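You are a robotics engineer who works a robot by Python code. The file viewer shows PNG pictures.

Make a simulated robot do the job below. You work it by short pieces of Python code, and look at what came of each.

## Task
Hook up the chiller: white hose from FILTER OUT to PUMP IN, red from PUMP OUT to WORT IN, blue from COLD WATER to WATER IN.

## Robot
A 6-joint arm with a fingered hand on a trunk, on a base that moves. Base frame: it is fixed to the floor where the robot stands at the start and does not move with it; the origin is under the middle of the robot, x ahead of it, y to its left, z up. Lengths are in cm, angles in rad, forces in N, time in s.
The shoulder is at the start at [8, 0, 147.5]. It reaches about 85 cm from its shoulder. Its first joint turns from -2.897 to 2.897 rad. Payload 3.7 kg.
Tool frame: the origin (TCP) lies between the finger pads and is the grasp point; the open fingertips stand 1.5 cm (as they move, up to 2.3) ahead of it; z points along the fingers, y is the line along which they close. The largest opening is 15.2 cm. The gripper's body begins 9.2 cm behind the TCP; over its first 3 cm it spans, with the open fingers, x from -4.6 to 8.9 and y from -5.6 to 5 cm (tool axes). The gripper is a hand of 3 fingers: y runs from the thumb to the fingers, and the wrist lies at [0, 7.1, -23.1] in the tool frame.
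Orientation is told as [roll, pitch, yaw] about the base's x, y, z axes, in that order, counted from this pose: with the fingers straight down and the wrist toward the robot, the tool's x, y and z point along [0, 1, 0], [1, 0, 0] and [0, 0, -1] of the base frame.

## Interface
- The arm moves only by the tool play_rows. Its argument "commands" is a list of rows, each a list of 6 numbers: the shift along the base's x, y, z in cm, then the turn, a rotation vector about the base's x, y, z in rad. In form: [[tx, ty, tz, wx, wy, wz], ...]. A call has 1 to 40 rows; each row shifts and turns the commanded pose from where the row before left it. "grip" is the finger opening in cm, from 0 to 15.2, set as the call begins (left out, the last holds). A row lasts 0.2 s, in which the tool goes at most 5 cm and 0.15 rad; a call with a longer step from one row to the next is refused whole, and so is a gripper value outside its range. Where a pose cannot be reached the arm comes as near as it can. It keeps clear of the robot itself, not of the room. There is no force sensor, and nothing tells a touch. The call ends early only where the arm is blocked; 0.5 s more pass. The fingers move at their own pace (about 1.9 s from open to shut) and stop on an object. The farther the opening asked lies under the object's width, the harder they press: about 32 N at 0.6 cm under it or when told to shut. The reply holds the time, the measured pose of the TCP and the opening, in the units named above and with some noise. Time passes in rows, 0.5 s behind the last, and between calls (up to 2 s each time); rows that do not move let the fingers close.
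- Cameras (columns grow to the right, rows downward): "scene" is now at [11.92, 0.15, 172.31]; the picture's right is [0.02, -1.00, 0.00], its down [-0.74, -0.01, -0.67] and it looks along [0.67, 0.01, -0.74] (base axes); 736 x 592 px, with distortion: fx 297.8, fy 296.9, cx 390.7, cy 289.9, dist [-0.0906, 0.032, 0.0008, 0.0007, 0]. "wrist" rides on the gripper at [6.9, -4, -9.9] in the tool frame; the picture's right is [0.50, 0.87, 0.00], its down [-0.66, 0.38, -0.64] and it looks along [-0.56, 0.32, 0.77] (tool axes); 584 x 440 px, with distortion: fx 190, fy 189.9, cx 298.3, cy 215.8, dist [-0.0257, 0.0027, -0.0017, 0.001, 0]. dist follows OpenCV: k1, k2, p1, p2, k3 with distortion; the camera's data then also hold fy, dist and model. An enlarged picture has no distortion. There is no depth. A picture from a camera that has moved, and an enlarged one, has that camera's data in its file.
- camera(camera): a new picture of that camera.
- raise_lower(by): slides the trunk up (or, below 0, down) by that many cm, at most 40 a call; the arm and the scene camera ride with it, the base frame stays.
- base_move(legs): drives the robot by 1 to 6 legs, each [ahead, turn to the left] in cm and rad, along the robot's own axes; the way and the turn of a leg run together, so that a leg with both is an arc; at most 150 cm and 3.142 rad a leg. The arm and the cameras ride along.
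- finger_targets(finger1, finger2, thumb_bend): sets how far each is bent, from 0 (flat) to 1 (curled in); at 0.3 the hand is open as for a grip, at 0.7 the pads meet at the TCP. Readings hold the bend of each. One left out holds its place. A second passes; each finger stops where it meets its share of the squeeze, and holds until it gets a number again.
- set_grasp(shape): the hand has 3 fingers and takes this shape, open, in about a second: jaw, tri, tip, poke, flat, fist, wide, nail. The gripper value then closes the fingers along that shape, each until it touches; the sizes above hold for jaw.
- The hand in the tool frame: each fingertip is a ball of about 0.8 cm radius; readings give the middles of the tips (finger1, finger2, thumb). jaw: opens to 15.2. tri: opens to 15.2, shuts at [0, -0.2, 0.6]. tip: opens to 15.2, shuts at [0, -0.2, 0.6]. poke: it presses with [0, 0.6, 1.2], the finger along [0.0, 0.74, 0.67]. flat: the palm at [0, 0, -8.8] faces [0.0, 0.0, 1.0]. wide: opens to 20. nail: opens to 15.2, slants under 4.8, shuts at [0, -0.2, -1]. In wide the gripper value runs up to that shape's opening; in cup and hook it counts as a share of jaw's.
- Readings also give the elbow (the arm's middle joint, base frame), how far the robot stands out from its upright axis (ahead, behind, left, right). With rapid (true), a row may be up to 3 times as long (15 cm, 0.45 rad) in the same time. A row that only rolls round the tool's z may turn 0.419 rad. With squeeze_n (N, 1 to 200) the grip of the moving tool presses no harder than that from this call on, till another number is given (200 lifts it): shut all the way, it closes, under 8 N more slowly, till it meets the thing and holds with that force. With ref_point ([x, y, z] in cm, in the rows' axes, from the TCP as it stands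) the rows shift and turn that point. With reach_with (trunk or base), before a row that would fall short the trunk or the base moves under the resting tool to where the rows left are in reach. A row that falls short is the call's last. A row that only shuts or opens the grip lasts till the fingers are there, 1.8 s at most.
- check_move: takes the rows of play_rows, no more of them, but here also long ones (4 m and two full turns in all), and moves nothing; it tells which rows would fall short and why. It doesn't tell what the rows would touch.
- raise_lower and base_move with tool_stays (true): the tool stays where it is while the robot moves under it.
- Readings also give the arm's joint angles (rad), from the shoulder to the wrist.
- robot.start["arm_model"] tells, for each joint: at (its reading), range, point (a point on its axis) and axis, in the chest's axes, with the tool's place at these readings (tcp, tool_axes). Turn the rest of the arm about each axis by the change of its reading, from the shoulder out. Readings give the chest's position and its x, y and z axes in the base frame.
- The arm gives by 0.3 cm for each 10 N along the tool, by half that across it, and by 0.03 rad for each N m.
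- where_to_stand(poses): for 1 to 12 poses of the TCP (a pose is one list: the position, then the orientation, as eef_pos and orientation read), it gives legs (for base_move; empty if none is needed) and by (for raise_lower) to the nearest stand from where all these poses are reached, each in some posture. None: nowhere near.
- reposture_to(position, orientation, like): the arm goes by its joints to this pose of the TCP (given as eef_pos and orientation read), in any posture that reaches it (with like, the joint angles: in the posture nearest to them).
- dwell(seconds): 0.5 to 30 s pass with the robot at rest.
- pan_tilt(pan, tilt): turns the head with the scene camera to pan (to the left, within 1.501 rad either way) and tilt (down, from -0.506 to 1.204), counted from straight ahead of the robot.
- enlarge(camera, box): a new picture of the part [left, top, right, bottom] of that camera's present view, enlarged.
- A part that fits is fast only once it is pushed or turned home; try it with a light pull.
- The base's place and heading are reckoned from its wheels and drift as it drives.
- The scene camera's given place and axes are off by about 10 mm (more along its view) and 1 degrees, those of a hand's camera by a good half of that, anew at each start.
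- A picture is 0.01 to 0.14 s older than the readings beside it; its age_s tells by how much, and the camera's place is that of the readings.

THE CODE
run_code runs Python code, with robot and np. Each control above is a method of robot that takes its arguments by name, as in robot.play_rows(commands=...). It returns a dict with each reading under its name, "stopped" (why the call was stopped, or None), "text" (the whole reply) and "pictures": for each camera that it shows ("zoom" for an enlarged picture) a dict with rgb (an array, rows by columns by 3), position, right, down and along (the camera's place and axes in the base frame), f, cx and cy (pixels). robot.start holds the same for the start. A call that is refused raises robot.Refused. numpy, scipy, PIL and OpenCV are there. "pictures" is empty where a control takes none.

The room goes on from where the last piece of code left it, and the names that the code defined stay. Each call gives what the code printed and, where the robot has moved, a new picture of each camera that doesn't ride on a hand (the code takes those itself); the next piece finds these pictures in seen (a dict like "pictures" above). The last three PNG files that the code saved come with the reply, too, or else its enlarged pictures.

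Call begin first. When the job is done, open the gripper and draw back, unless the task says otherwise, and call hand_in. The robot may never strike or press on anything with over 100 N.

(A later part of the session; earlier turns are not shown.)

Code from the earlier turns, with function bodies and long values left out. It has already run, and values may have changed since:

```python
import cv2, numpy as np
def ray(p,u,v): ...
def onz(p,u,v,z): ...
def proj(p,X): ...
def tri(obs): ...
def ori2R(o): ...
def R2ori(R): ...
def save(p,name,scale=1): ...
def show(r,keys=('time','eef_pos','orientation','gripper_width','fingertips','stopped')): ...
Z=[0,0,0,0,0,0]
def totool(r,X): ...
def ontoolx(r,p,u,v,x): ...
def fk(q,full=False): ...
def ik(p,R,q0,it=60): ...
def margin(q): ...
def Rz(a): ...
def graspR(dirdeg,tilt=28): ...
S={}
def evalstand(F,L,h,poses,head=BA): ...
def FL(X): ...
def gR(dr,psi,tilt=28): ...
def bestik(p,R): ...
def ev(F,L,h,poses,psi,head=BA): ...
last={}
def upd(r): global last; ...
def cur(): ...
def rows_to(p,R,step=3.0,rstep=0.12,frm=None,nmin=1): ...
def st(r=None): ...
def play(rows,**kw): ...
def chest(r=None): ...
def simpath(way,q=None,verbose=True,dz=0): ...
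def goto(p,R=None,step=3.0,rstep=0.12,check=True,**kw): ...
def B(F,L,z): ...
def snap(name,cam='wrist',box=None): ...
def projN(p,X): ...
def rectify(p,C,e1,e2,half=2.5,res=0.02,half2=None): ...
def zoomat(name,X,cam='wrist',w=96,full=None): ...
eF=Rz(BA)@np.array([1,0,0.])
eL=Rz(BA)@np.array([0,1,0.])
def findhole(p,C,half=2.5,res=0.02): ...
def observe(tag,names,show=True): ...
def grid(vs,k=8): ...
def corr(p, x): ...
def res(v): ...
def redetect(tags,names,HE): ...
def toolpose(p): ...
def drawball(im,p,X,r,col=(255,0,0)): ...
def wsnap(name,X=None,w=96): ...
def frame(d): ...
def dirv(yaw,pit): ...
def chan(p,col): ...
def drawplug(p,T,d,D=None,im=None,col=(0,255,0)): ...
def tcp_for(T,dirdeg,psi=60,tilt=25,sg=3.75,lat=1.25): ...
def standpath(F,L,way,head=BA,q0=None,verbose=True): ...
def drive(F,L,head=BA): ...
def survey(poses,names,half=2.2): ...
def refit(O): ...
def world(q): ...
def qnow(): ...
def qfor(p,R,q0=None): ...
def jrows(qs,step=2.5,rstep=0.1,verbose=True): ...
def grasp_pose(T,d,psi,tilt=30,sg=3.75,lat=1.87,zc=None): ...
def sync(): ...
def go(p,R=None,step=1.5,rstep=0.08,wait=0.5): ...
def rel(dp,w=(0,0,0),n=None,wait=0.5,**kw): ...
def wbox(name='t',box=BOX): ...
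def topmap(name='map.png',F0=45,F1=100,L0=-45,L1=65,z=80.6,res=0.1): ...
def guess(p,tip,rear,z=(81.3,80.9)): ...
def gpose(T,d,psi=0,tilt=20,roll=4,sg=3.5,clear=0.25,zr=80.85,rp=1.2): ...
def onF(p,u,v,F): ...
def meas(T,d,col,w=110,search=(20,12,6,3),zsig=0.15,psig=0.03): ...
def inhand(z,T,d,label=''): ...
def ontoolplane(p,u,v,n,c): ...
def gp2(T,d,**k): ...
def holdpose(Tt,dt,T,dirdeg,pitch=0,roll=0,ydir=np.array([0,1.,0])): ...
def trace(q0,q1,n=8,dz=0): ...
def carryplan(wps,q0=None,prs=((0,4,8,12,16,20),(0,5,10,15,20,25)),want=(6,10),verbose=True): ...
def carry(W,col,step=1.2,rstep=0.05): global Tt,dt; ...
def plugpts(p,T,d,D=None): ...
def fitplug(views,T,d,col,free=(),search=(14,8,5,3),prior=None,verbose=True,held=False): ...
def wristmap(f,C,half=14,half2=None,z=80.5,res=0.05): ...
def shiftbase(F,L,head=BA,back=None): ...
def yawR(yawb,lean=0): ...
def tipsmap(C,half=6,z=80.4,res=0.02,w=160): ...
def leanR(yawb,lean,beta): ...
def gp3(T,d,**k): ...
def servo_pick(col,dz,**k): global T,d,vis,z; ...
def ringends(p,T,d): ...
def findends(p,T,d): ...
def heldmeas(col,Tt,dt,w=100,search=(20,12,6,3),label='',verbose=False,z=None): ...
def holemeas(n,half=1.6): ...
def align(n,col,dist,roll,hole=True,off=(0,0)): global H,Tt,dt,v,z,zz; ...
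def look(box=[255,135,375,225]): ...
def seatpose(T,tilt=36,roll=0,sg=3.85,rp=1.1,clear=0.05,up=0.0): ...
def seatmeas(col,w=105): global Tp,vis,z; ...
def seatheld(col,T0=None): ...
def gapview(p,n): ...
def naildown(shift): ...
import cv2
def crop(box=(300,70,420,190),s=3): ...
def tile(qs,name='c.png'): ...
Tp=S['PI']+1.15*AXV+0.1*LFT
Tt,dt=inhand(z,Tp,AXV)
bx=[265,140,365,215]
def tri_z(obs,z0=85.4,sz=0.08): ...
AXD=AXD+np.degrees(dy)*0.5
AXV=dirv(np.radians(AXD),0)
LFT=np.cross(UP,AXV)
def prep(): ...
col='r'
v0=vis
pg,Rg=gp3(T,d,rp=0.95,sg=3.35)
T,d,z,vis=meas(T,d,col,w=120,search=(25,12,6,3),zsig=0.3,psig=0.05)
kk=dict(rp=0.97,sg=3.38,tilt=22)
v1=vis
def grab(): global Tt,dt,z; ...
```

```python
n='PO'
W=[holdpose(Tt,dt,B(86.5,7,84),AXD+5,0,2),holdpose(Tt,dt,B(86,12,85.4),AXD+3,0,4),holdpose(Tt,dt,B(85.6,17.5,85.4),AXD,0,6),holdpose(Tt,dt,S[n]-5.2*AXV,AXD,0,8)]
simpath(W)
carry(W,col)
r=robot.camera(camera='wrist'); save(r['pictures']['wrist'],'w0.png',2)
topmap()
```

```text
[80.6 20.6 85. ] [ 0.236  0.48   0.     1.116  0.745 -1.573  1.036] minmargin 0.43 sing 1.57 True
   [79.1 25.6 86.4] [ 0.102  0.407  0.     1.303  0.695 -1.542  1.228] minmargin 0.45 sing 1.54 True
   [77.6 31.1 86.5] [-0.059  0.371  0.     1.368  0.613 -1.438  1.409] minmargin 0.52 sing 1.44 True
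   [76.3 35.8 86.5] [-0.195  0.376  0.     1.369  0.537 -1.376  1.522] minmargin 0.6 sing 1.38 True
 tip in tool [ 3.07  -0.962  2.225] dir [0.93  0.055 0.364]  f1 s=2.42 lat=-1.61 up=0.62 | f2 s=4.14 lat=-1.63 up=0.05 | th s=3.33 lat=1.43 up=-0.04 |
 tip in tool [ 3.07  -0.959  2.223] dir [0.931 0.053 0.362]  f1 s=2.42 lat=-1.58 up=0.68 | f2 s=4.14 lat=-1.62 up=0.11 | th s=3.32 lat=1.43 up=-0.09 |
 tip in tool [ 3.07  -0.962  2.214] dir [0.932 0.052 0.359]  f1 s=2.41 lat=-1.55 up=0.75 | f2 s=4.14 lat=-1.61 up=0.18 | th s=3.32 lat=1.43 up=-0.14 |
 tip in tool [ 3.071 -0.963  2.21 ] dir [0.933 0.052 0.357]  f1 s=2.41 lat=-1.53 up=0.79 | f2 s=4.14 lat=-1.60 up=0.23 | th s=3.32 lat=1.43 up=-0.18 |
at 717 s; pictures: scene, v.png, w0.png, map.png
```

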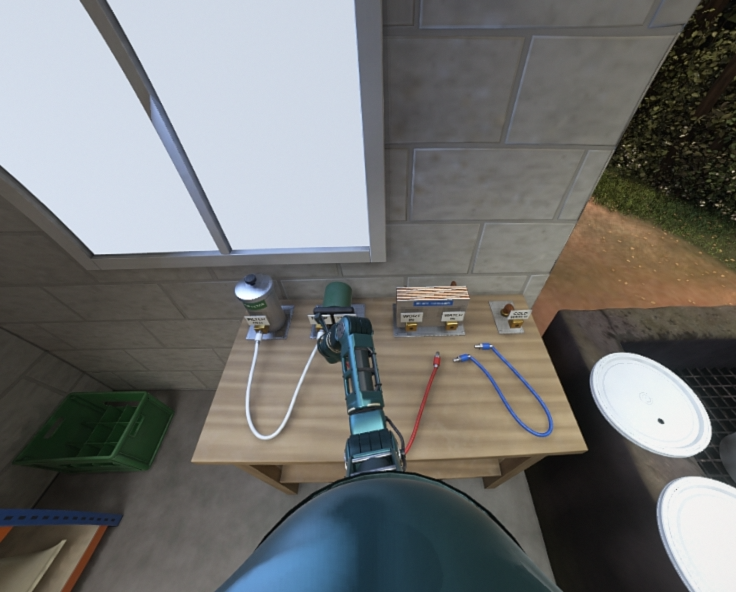

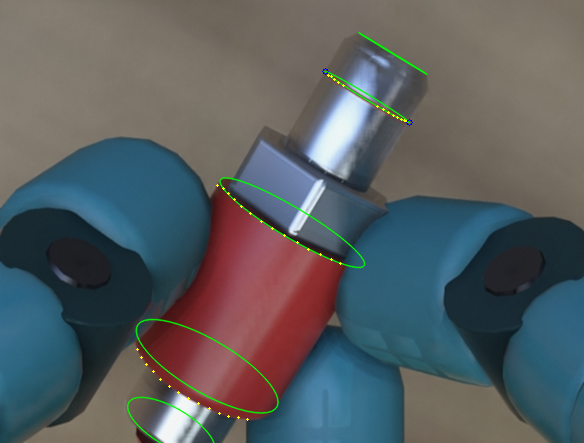

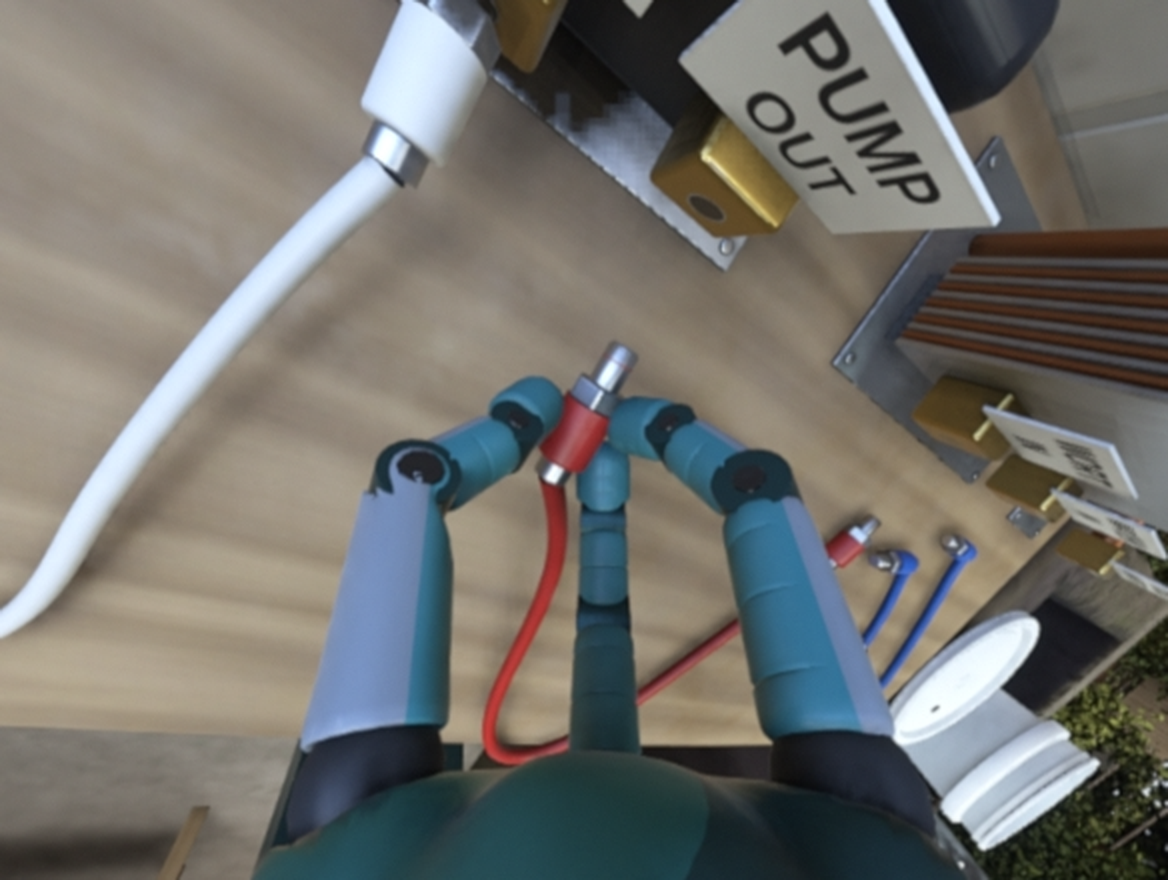

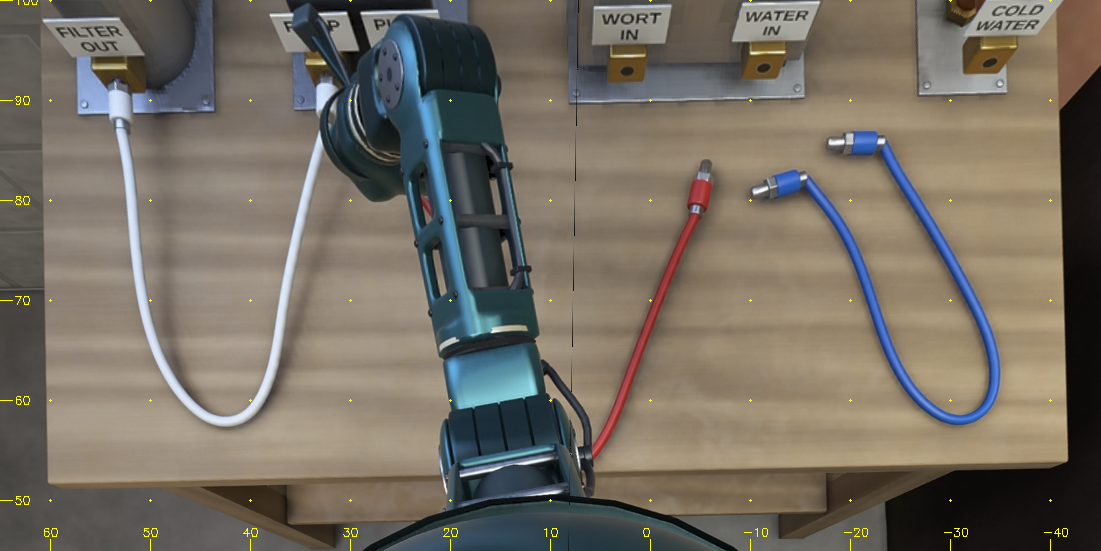

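```python
hv1=align(n,col,4.0,8)
hv2=align(n,col,3.0,8)
hv3=align(n,col,2.7,8)
tile([hv1,hv2,hv3],'v.png')
```

```text
tip [85.093 22.345 85.419] yaw 11.18 pitch 0.33 res 0.21 n 60 sd [0.004 0.015 0.029 0.004 0.006] {}
 tip in tool [ 3.071 -0.962  2.21 ] dir [0.932 0.052 0.358]  f1 s=2.41 lat=-1.53 up=0.79 | f2 s=4.14 lat=-1.60 up=0.23 | th s=3.32 lat=1.43 up=-0.18 |
hole R 0.742 e 0.002 plane [90.33  22.278 84.974] size [90.175 22.448 85.355] z [90.157 22.468 85.4  ]
hole - tip: along 5.07 left 0.11 up -0.04
tip [86.232 22.328 85.303] yaw 10.57 pitch 0.47 res 0.19 n 60 sd [0.004 0.015 0.029 0.004 0.006] {}
 tip in tool [ 3.072 -0.961  2.208] dir [0.933 0.051 0.357]  f1 s=2.41 lat=-1.52 up=0.80 | f2 s=4.14 lat=-1.60 up=0.24 | th s=3.32 lat=1.43 up=-0.20 |
hole R 0.758 e 0.002 plane [90.33  22.096 84.655] size [90.123 22.402 85.317] z [90.097 22.441 85.4  ]
hole - tip: along 3.88 left 0.09 up 0.06
tip [87.143 22.586 85.499] yaw 10.67 pitch 0.01 res 0.21 n 59 sd [0.004 0.016 0.03  0.004 0.006] {}
 tip in tool [ 3.072 -0.963  2.207] dir [0.933 0.051 0.357]  f1 s=2.41 lat=-1.52 up=0.80 | f2 s=4.14 lat=-1.60 up=0.24 | th s=3.32 lat=1.43 up=-0.20 |
hole R 0.754 e 0.005 plane [90.33  22.27  84.913] size [90.191 22.547 85.502] z [90.215 22.499 85.4  ]
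hole - tip: along 3.06 left -0.07 up -0.05
at 722 s; pictures: scene, v.png
```

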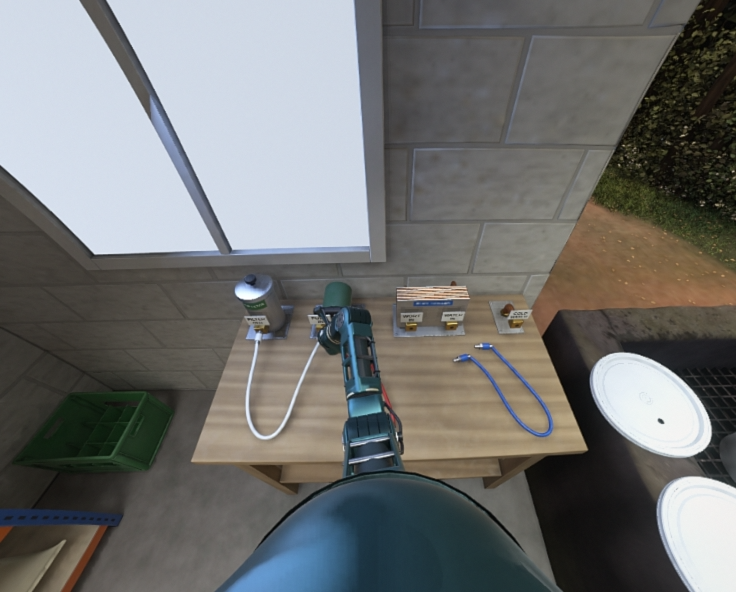

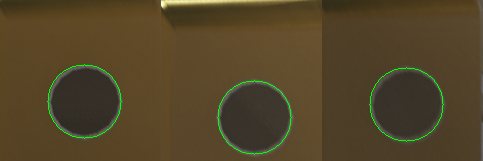

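```python
S['PO']=B(90.17,22.47,85.4)
rel(2.4*AXV)
q0=look()
rel(0.5*AXV);q1=look()
rel(0.4*AXV);q2=look()
tile([q0,q1,q2])
```

```text
tip [89.824 22.434 85.504] eef [86.272 21.386 86.53 ] [[0.95, 0.53, 0.78], [-0.86, 0.44, 0.69], [0.05, -2.57, 1.04]] None
tip [90.262 22.483 85.319] eef [86.764 21.407 86.52 ] [[0.95, 0.53, 0.78], [-0.86, 0.44, 0.69], [0.05, -2.57, 1.04]] None
tip [90.541 22.494 85.381] eef [87.043 21.487 86.64 ] [[0.95, 0.53, 0.78], [-0.86, 0.44, 0.69], [0.05, -2.57, 1.04]] None
at 726 s; pictures: scene, c.png
```

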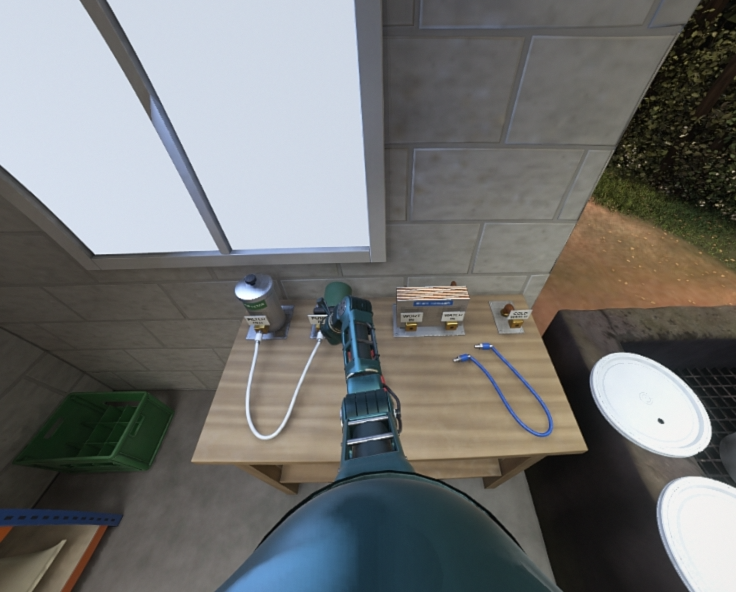

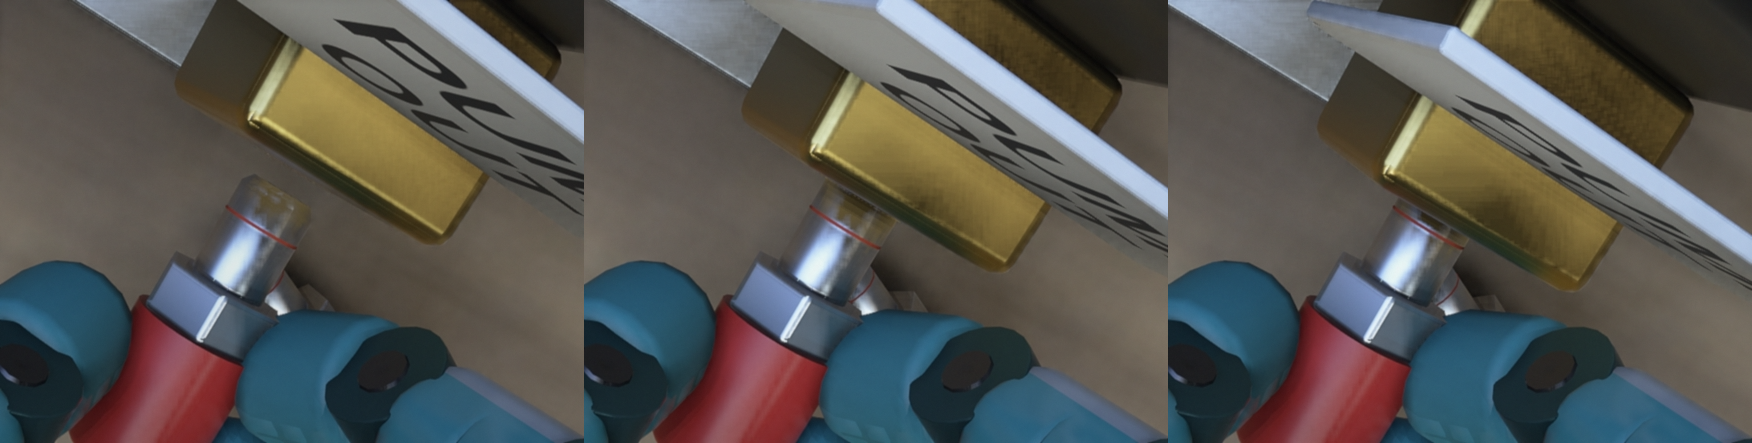

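```python
qs=[]
for s_ in (0.4,0.35,0.35):
    rel(s_*AXV);qs.append(look())
tile(qs)
```

```text
tip [90.991 22.447 85.416] eef [87.434 21.456 86.53 ] [[0.88, 0.46, 0.82], [-0.99, 0.49, 0.75], [0.05, -2.52, 0.83]] None
tip [91.181 22.552 85.462] eef [87.521 21.378 86.59 ] [[0.88, 0.46, 0.82], [-0.99, 0.49, 0.75], [0.05, -2.52, 0.83]] None
tip [91.244 22.363 85.45 ] eef [87.768 21.445 86.53 ] [[0.85, 0.41, 0.72], [-0.99, 0.49, 0.75], [0.05, -2.52, 0.83]] None
at 729 s; pictures: scene, c.png
```

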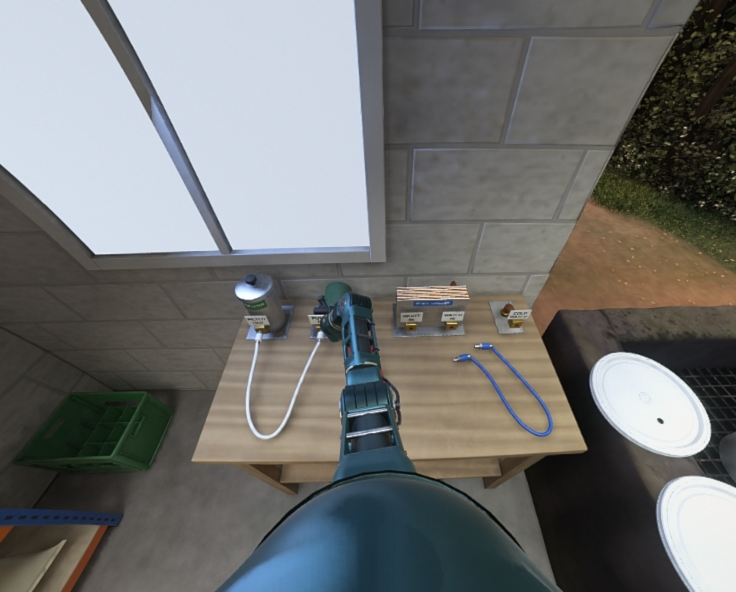

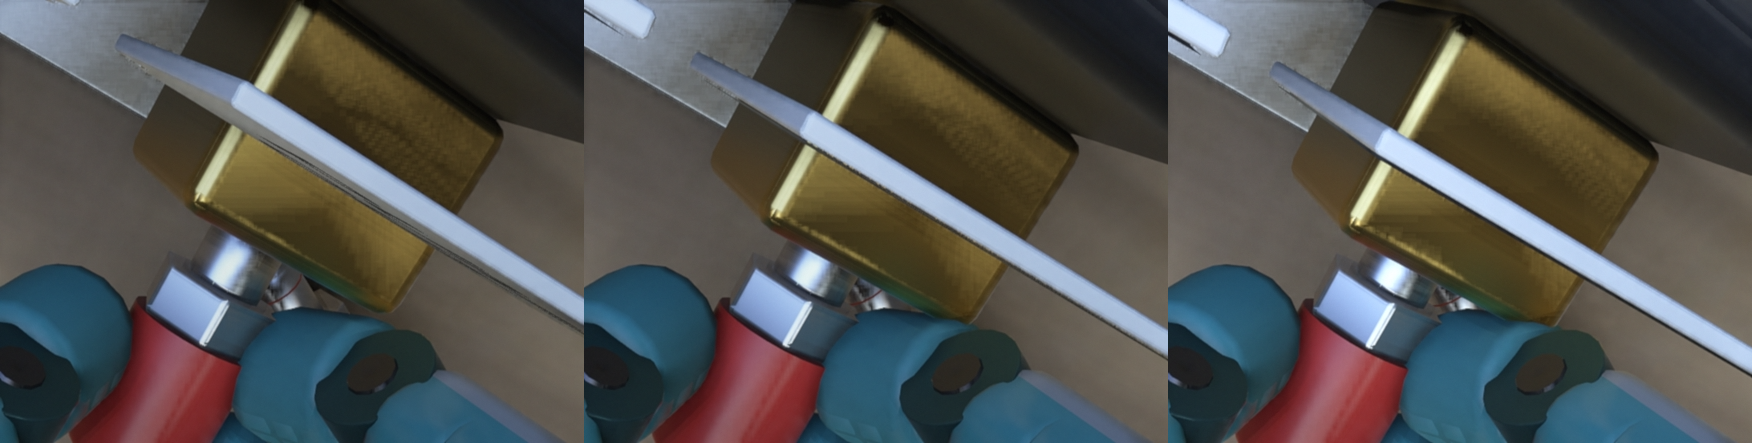

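```python
qs=[]
rel(0.15*AXV);qs.append(look())
rel(-0.9*AXV);qs.append(look())
rel(0.7*AXV);qs.append(look())
tile(qs)
```

```text
tip [91.368 22.427 85.374] eef [87.844 21.471 86.68 ] [[0.85, 0.41, 0.72], [-0.99, 0.49, 0.75], [0.05, -2.52, 0.83]] None
tip [91.376 22.417 85.269] eef [87.692 21.53  86.48 ] [[0.93, 0.46, 0.72], [-0.99, 0.49, 0.75], [0.05, -2.52, 0.83]] None
tip [91.368 22.486 85.357] eef [87.743 21.531 86.48 ] [[0.93, 0.46, 0.72], [-0.99, 0.49, 0.75], [0.05, -2.52, 0.83]] None
at 732 s; pictures: scene, c.png
```

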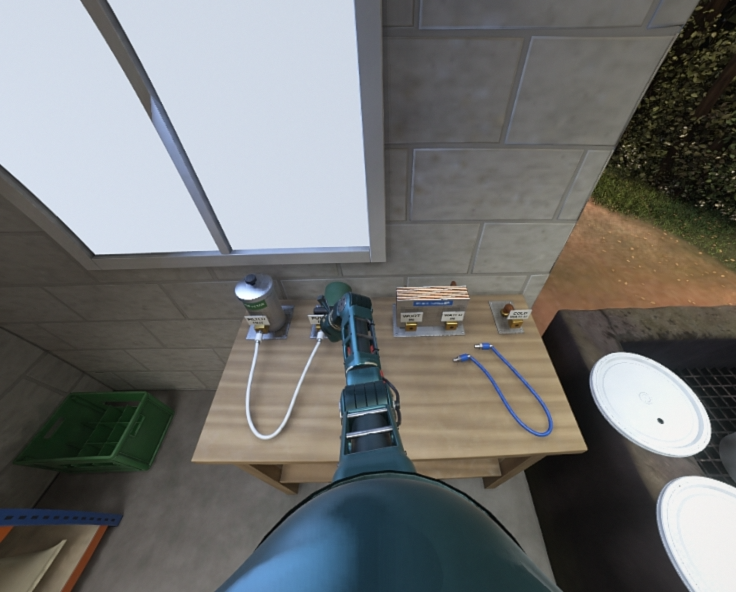

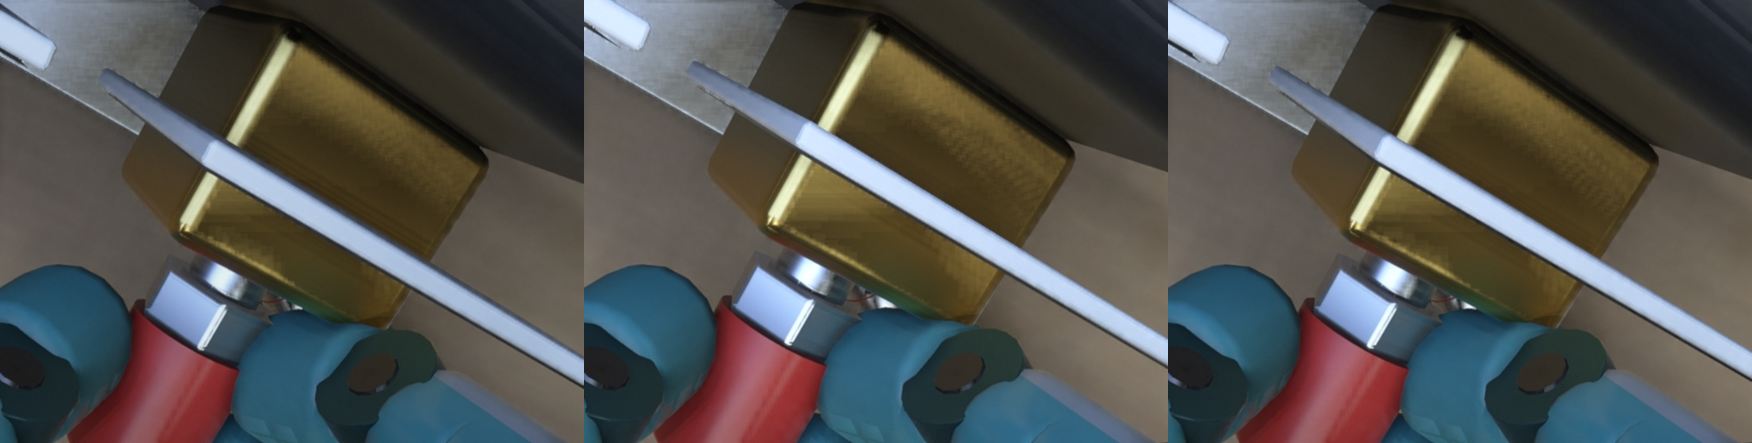

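```python
def reseat1():
    global Tp,Tt,dt
    upd(robot.finger_targets(thumb_bend=0.52))
    rel(-0.45*LFT-0.3*AXV)
    Tp=S[n]+1.17*AXV
    ps,Rs=seatpose(Tp,roll=4,clear=0.3,rp=0.8,sg=3.7)
    go(ps,Rs,step=0.5,rstep=0.04)
    seatmeas(col);print(FL(Tp-S[n]));v1=vis
    ps,Rs=seatpose(Tp,roll=4,clear=0.05,rp=0.8,sg=3.7);tp,R=z['tool']
    rel(ps-tp)
    seatmeas(col);print(FL(Tp-S[n]))
    tile([v1,vis])
rel(-0.45*AXV)
reseat1()
```

```text
at [87.413 20.791 86.076] err [0.135 0.036 0.054] [-0.109 -0.289  0.146] None
tip [91.27  22.469 85.3  ] yaw 8.57 pitch 0.05 res 0.26 n 55 sd [0.004 0.017 0.032 0.005 0.004] {}
 tip in tool [ 2.726 -1.715  2.815] dir [0.806 0.002 0.592]  f1 s=2.85 lat=-2.00 up=0.86 | f2 s=4.03 lat=-2.11 up=-0.14 | th s=3.61 lat=2.54 up=0.00 |
[ 1.1   -0.001 -0.1  ]
tip [91.26  22.55  85.259] yaw 8.4 pitch 0.04 res 0.24 n 43 sd [0.004 0.019 0.037 0.005 0.003] {}
 tip in tool [ 2.983 -1.444  2.778] dir [0.807 0.002 0.59 ]  f1 s=3.03 lat=-1.74 up=0.66 | f2 s=4.22 lat=-1.85 up=-0.34 | th s=3.80 lat=2.80 up=-0.19 |
[ 1.09   0.08  -0.141]
at 739 s; pictures: scene, c.png
```

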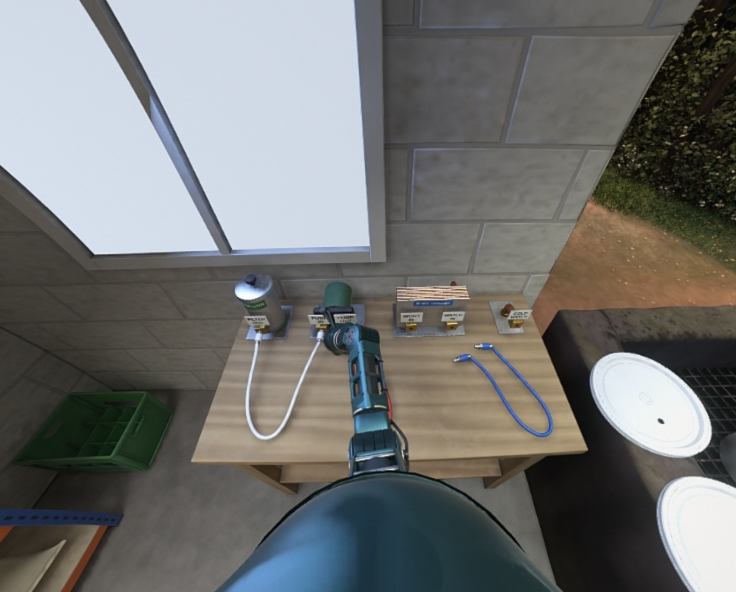

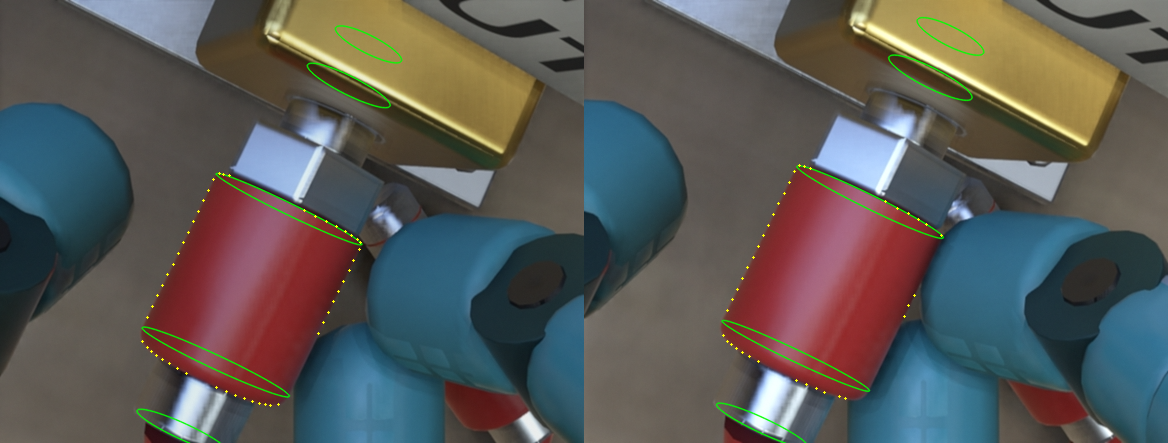

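```python
def reseat2(steps=(0.45,0.3,0.25),side=0.3):
    global Tt,dt,qs
    Tt,dt=inhand(z,Tp,AXV)
    rel(side*LFT+0.1*AXV)
    upd(robot.finger_targets(thumb_bend=0.66))
    qs=[look(bx)]
    for s_ in steps:
        rel(s_*AXV);qs.append(look(bx))
    tile([q['rgb'][100:400,80:500] for q in qs])
reseat2(side=0.25)
```

```text
tip in tool [ 2.983 -1.444  2.778] dir [0.807 0.002 0.59 ]  f1 s=3.03 lat=-1.74 up=0.66 | f2 s=4.22 lat=-1.85 up=-0.34 | th s=3.80 lat=2.80 up=-0.19 |
tip [91.22  22.723 85.347] eef [87.345 21.248 85.95 ] [[1.0, 0.52, 0.77], [-0.99, 0.63, 0.75], [-0.01, -2.32, 0.97]] None
tip [91.086 22.809 85.311] eef [87.384 21.241 85.92 ] [[1.0, 0.52, 0.77], [-0.99, 0.63, 0.75], [-0.01, -2.32, 0.97]] None
tip [91.229 22.855 85.328] eef [87.286 21.371 85.9  ] [[1.0, 0.52, 0.77], [-0.99, 0.63, 0.75], [-0.01, -2.32, 0.97]] None
tip [91.606 22.71  85.228] eef [87.53  21.204 85.74 ] [[0.88, 0.47, 0.61], [-0.78, 0.45, 0.68], [-0.02, -2.38, 0.79]] None
at 745 s; pictures: scene, c.png
```

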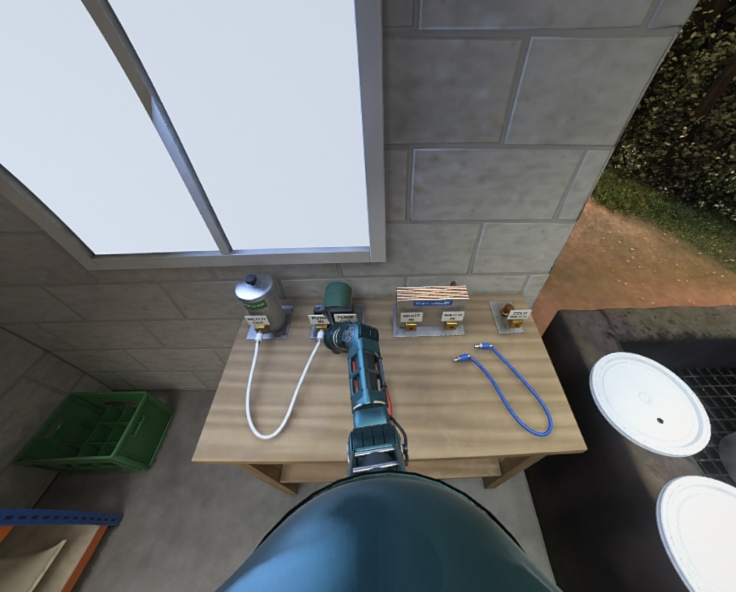

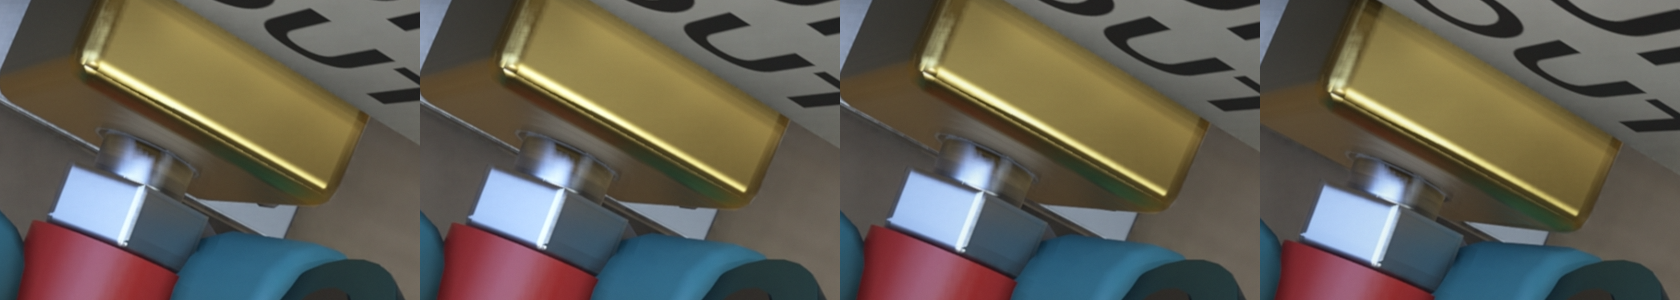

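```python
qs=[qs[-1]]
rel(0.3*AXV);qs.append(look(bx))
rel(-0.85*AXV);qs.append(look(bx))
tile([cv2.resize(np.ascontiguousarray(q['rgb'][150:380,110:420]),None,fx=1.8,fy=1.8,interpolation=cv2.INTER_CUBIC) for q in qs])
```

```text
tip [91.624 22.646 85.027] eef [87.582 21.266 85.8  ] [[0.82, 0.49, 0.73], [-0.78, 0.45, 0.68], [-0.02, -2.38, 0.79]] None
tip [91.526 22.802 85.251] eef [87.591 21.315 85.8  ] [[1.06, 0.67, 0.65], [-0.78, 0.45, 0.68], [-0.02, -2.38, 0.79]] None
at 747 s; pictures: scene, c.png
```

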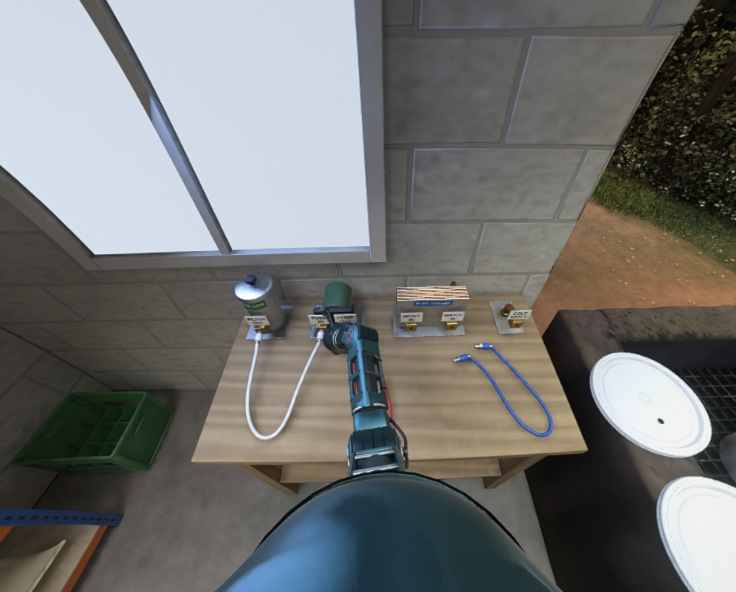

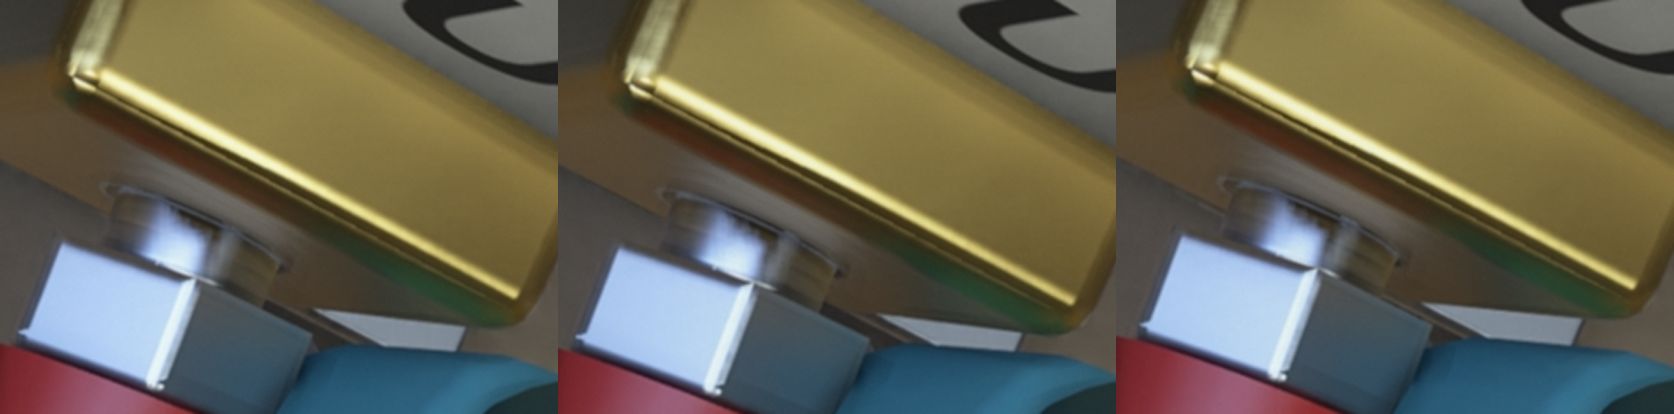

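```python
def finish():
    upd(robot.finger_targets(thumb_bend=0.52))
    rel(-0.5*LFT-0.25*AXV)
    seatmeas(col);print('depth',FL(Tp-S[n]));save(vis,'v.png')
    rel(-2.0*AXV+[0,0,3.0])
rel(-0.2*AXV)
finish()
tp,R=sync()
go(B(78,12,92),gR(10.5,0,30))
f=wsnap('f');save(f,'w0.png',2)
save(wristmap(f,B(75,16,80.5),half=14,half2=19,z=80.6,res=0.04),'m.png')
```

```text
tip [91.222 22.44  85.364] yaw 8.76 pitch -0.02 res 0.41 n 55 sd [0.004 0.019 0.037 0.005 0.003] {}
 tip in tool [ 3.042 -1.766  2.766] dir [0.805 0.002 0.593]  f1 s=3.16 lat=-2.20 up=0.53 | f2 s=4.26 lat=-2.30 up=-0.44 | th s=3.66 lat=2.49 up=-0.36 |
depth [ 1.052 -0.03  -0.036]
at [77.914 12.096 91.884] err [-0.086  0.096 -0.116] [-0.09  -0.018 -0.029] None
at 755 s; pictures: scene, v.png, w0.png, m.png
```

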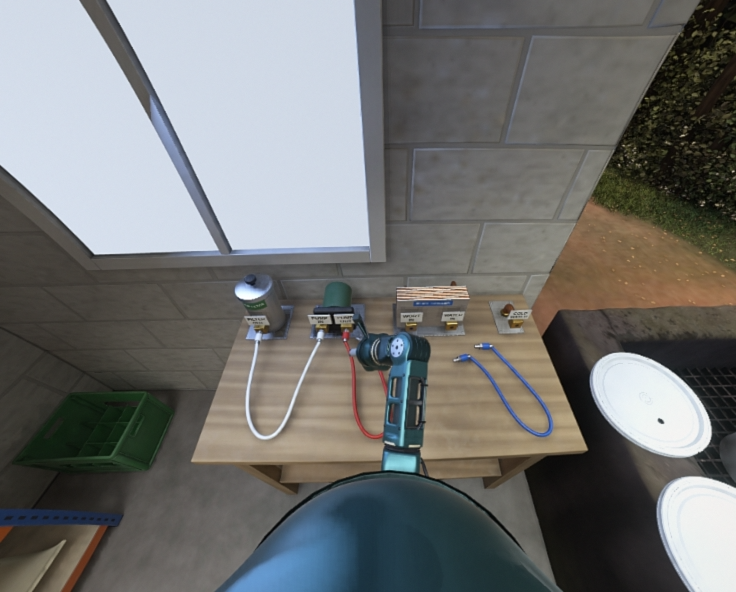

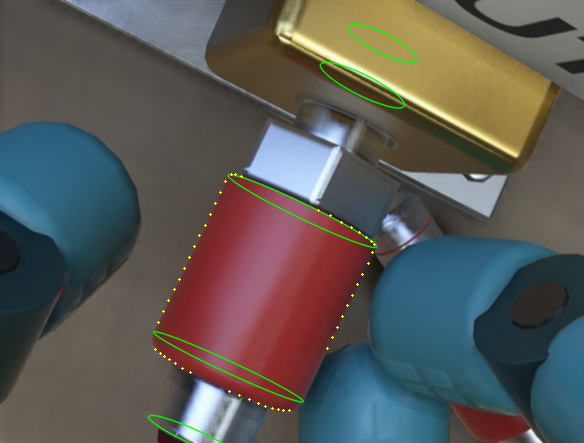

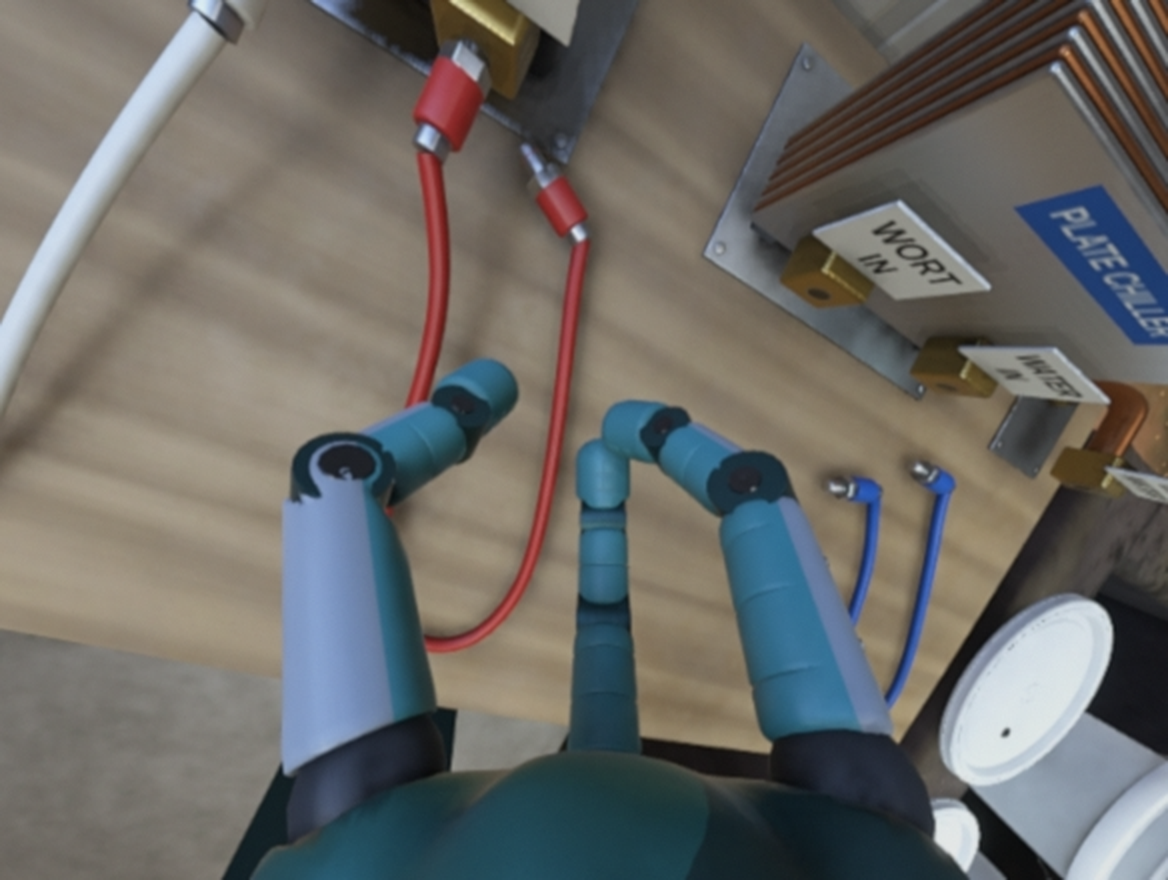

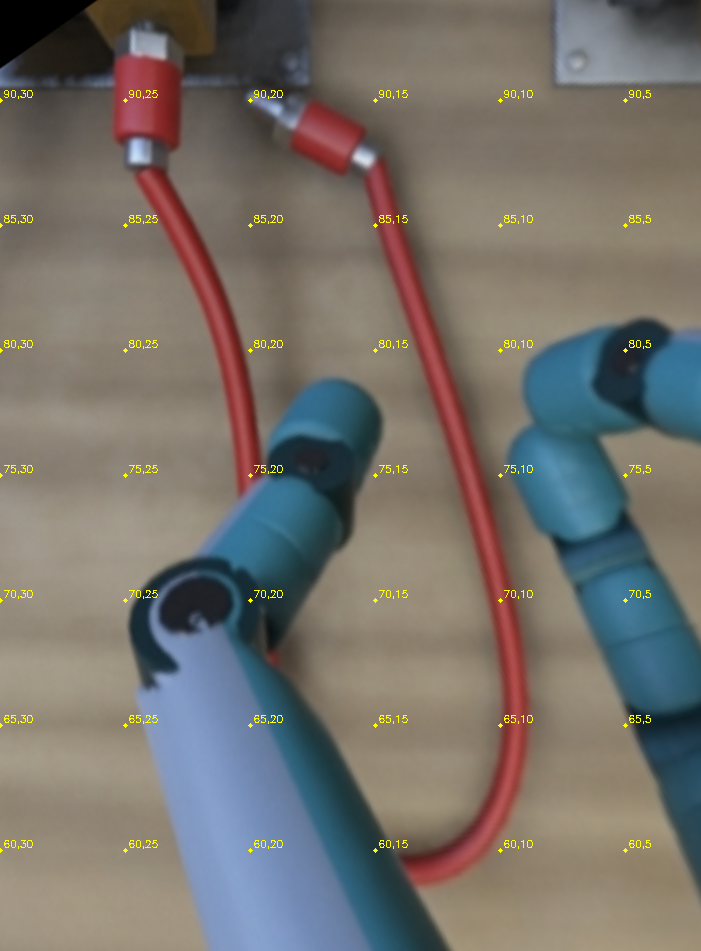

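```python
go(B(75,10,91),gR(10.5,0,20))
upd(robot.raise_lower(by=3,tool_stays=True))
upd(robot.set_grasp(shape='nail')); play([Z]*3,grip=2.9);print(last['fingertips'])
Rn=yawR(-75,3)
th=-Rn[:,1];th[2]=0;th/=np.linalg.norm(th)
C=B(76,11.5,80.4)
pt=C-0.7*th;pt[2]=84
simpath([(pt+[0,0,2],Rn),(pt,Rn),(pt-[0,0,4.2],Rn),(pt+[0,0,5],Rn),(B(73,4,89),yawR(-95,3)),(B(68,1,80.2),yawR(-95,3))])
go(pt+[0,0,2],Rn);go(pt,Rn)
im,f=tipsmap(C,6,z=80.4,w=200);save(im,'m.png')
```

```text
at [74.982 10.031 91.234] err [-0.018  0.031  0.234] [ 0.051  0.142 -0.036] None
[[2.0, 1.08, -0.95], [-1.91, 1.1, -0.93], [-0.02, -2.24, -0.92]]
   [72.9 24.5 86. ] [ 0.098  0.488  0.     1.09   0.662 -1.777  1.245] minmargin 0.23 sing 1.71 True
   [72.9 24.5 84. ] [ 0.098  0.502  0.     0.989  0.652 -1.708  1.191] minmargin 0.3 sing 1.71 True
   [72.9 24.5 79.8] [ 0.098  0.57   0.     0.697  0.646 -1.529  1.056] minmargin 0.38 sing 1.53 True
   [72.9 24.5 89. ] [ 0.098  0.481  0.     1.216  0.681 -1.87   1.322] minmargin 0.14 sing 1.64 True
   [71.  17.2 89. ] [ 0.285  0.348  0.     1.43   0.723 -1.829  1.508] minmargin 0.15 sing 1.83 True
   [66.7 13.4 80.2] [ 0.401  0.25   0.     1.243  0.678 -1.686  1.23 ] minmargin 0.21 sing 1.69 True
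at [76.412 10.785 85.853] err [ 0.231 -0.039 -0.147] [ 0.007 -0.041 -0.056] None
at [75.862 10.92  84.099] err [-0.319  0.096  0.099] [ 0.112  0.031 -0.142] None
at 765 s; pictures: scene, m.png
```

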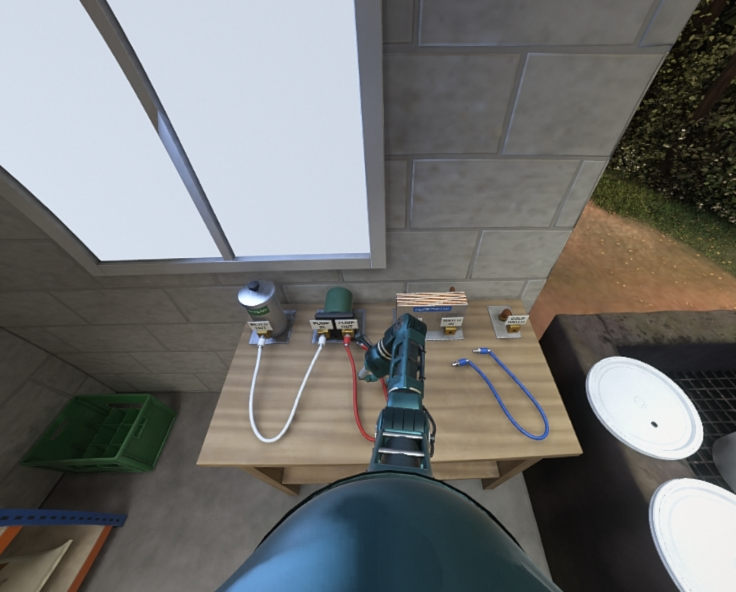

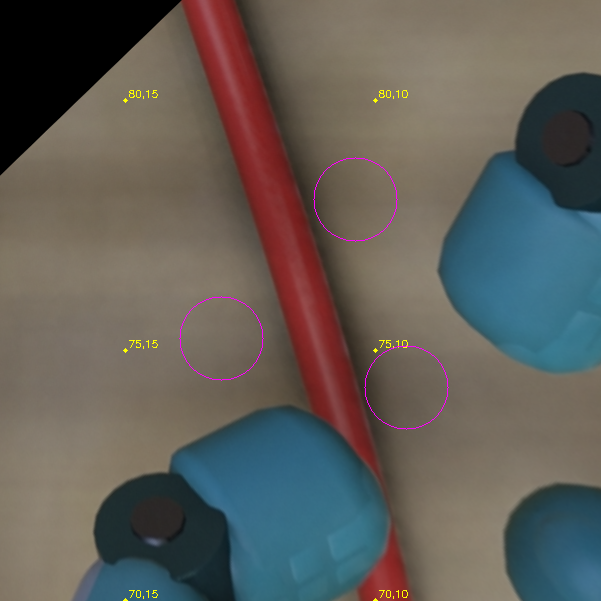

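```python
rel(-0.15*th+[0,0,-3.75]);print(FL(sync()[0]))
play([Z]*2,grip=0,squeeze_n=10);upd(robot.dwell(seconds=0.5));print(last['gripper_width'],last['fingertips'])
q0=wbox('t',[240,150,380,280])
rel(-1.5*eF-1.0*eL+[0,0,2],n=5)
rel(-1.0*eF-2*eL+[0,0,6.5],n=9)
r=robot.camera(camera='wrist'); save(r['pictures']['wrist'],'w0.png',2)
save(q0,'v.png');print(last['fingertips'],FL(last['eef_pos']))
```

```text
[76.222 10.66  80.507]
0.46 [[0.49, 0.25, -1.25], [-0.91, 0.46, -1.05], [0.01, -1.28, -0.96]]
[[0.49, 0.25, -1.25], [-0.91, 0.46, -1.05], [0.01, -1.28, -0.96]] [73.454  7.703 88.88 ]
at 774 s; pictures: scene, w0.png, v.png
```

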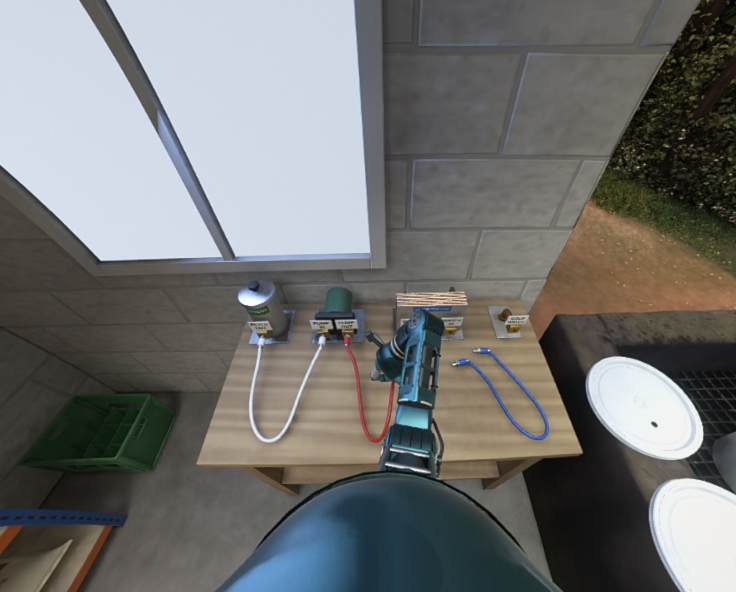

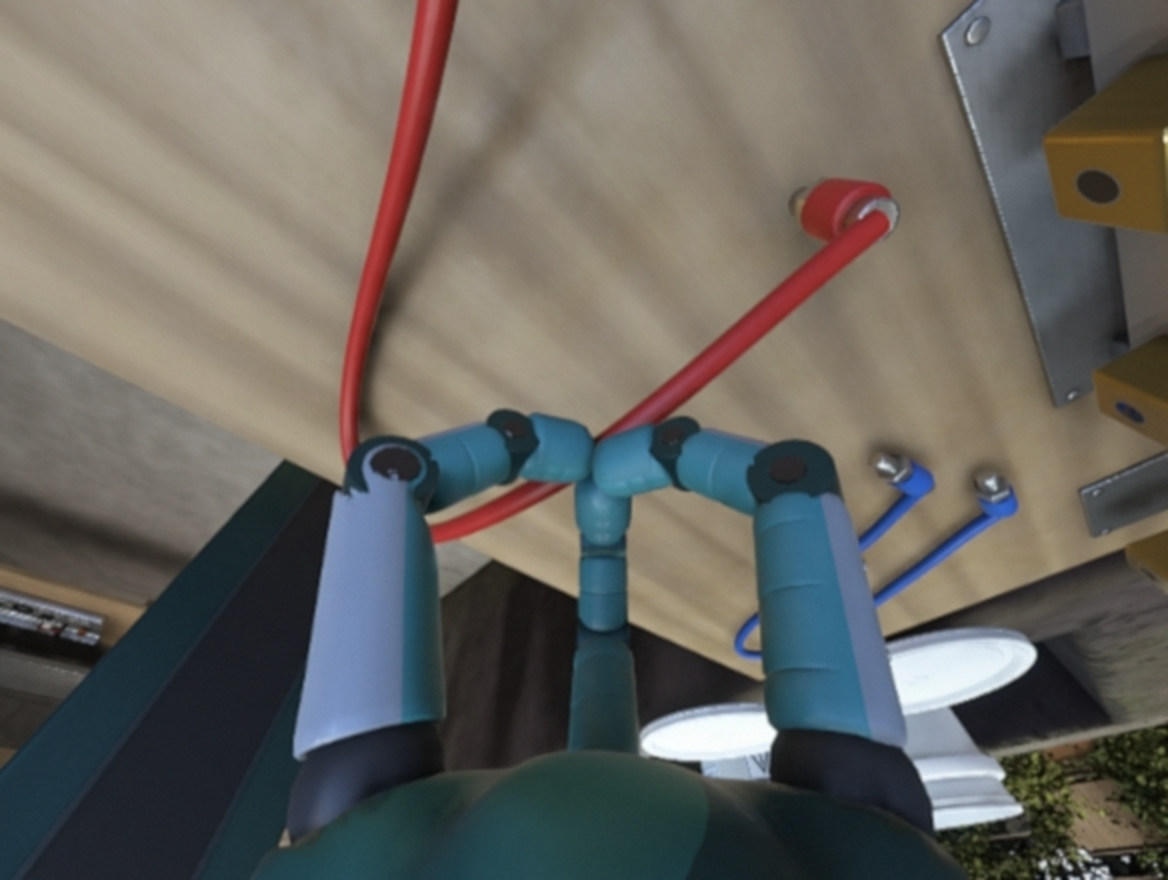

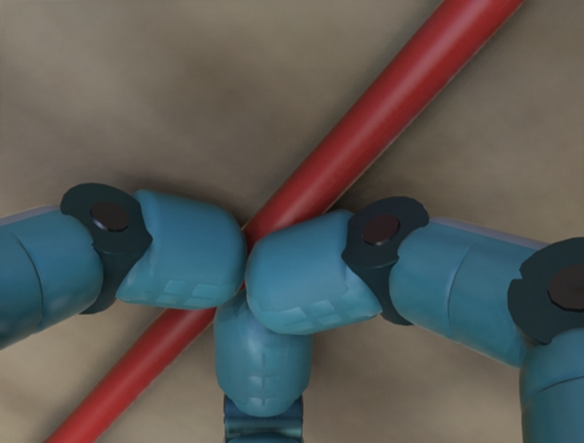

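```python
bx2=(340,20,500,170)
ims=[crop(bx2,2)]
for i in range(3):
    rel([0,0,-0.7]);ims.append(crop(bx2,2));print(FL(sync()[0]))
tile(ims)
```

```text
[73.435  7.623 88.229]
[73.499  7.742 87.505]
[73.484  7.624 86.812]
at 778 s; pictures: scene, c.png
```

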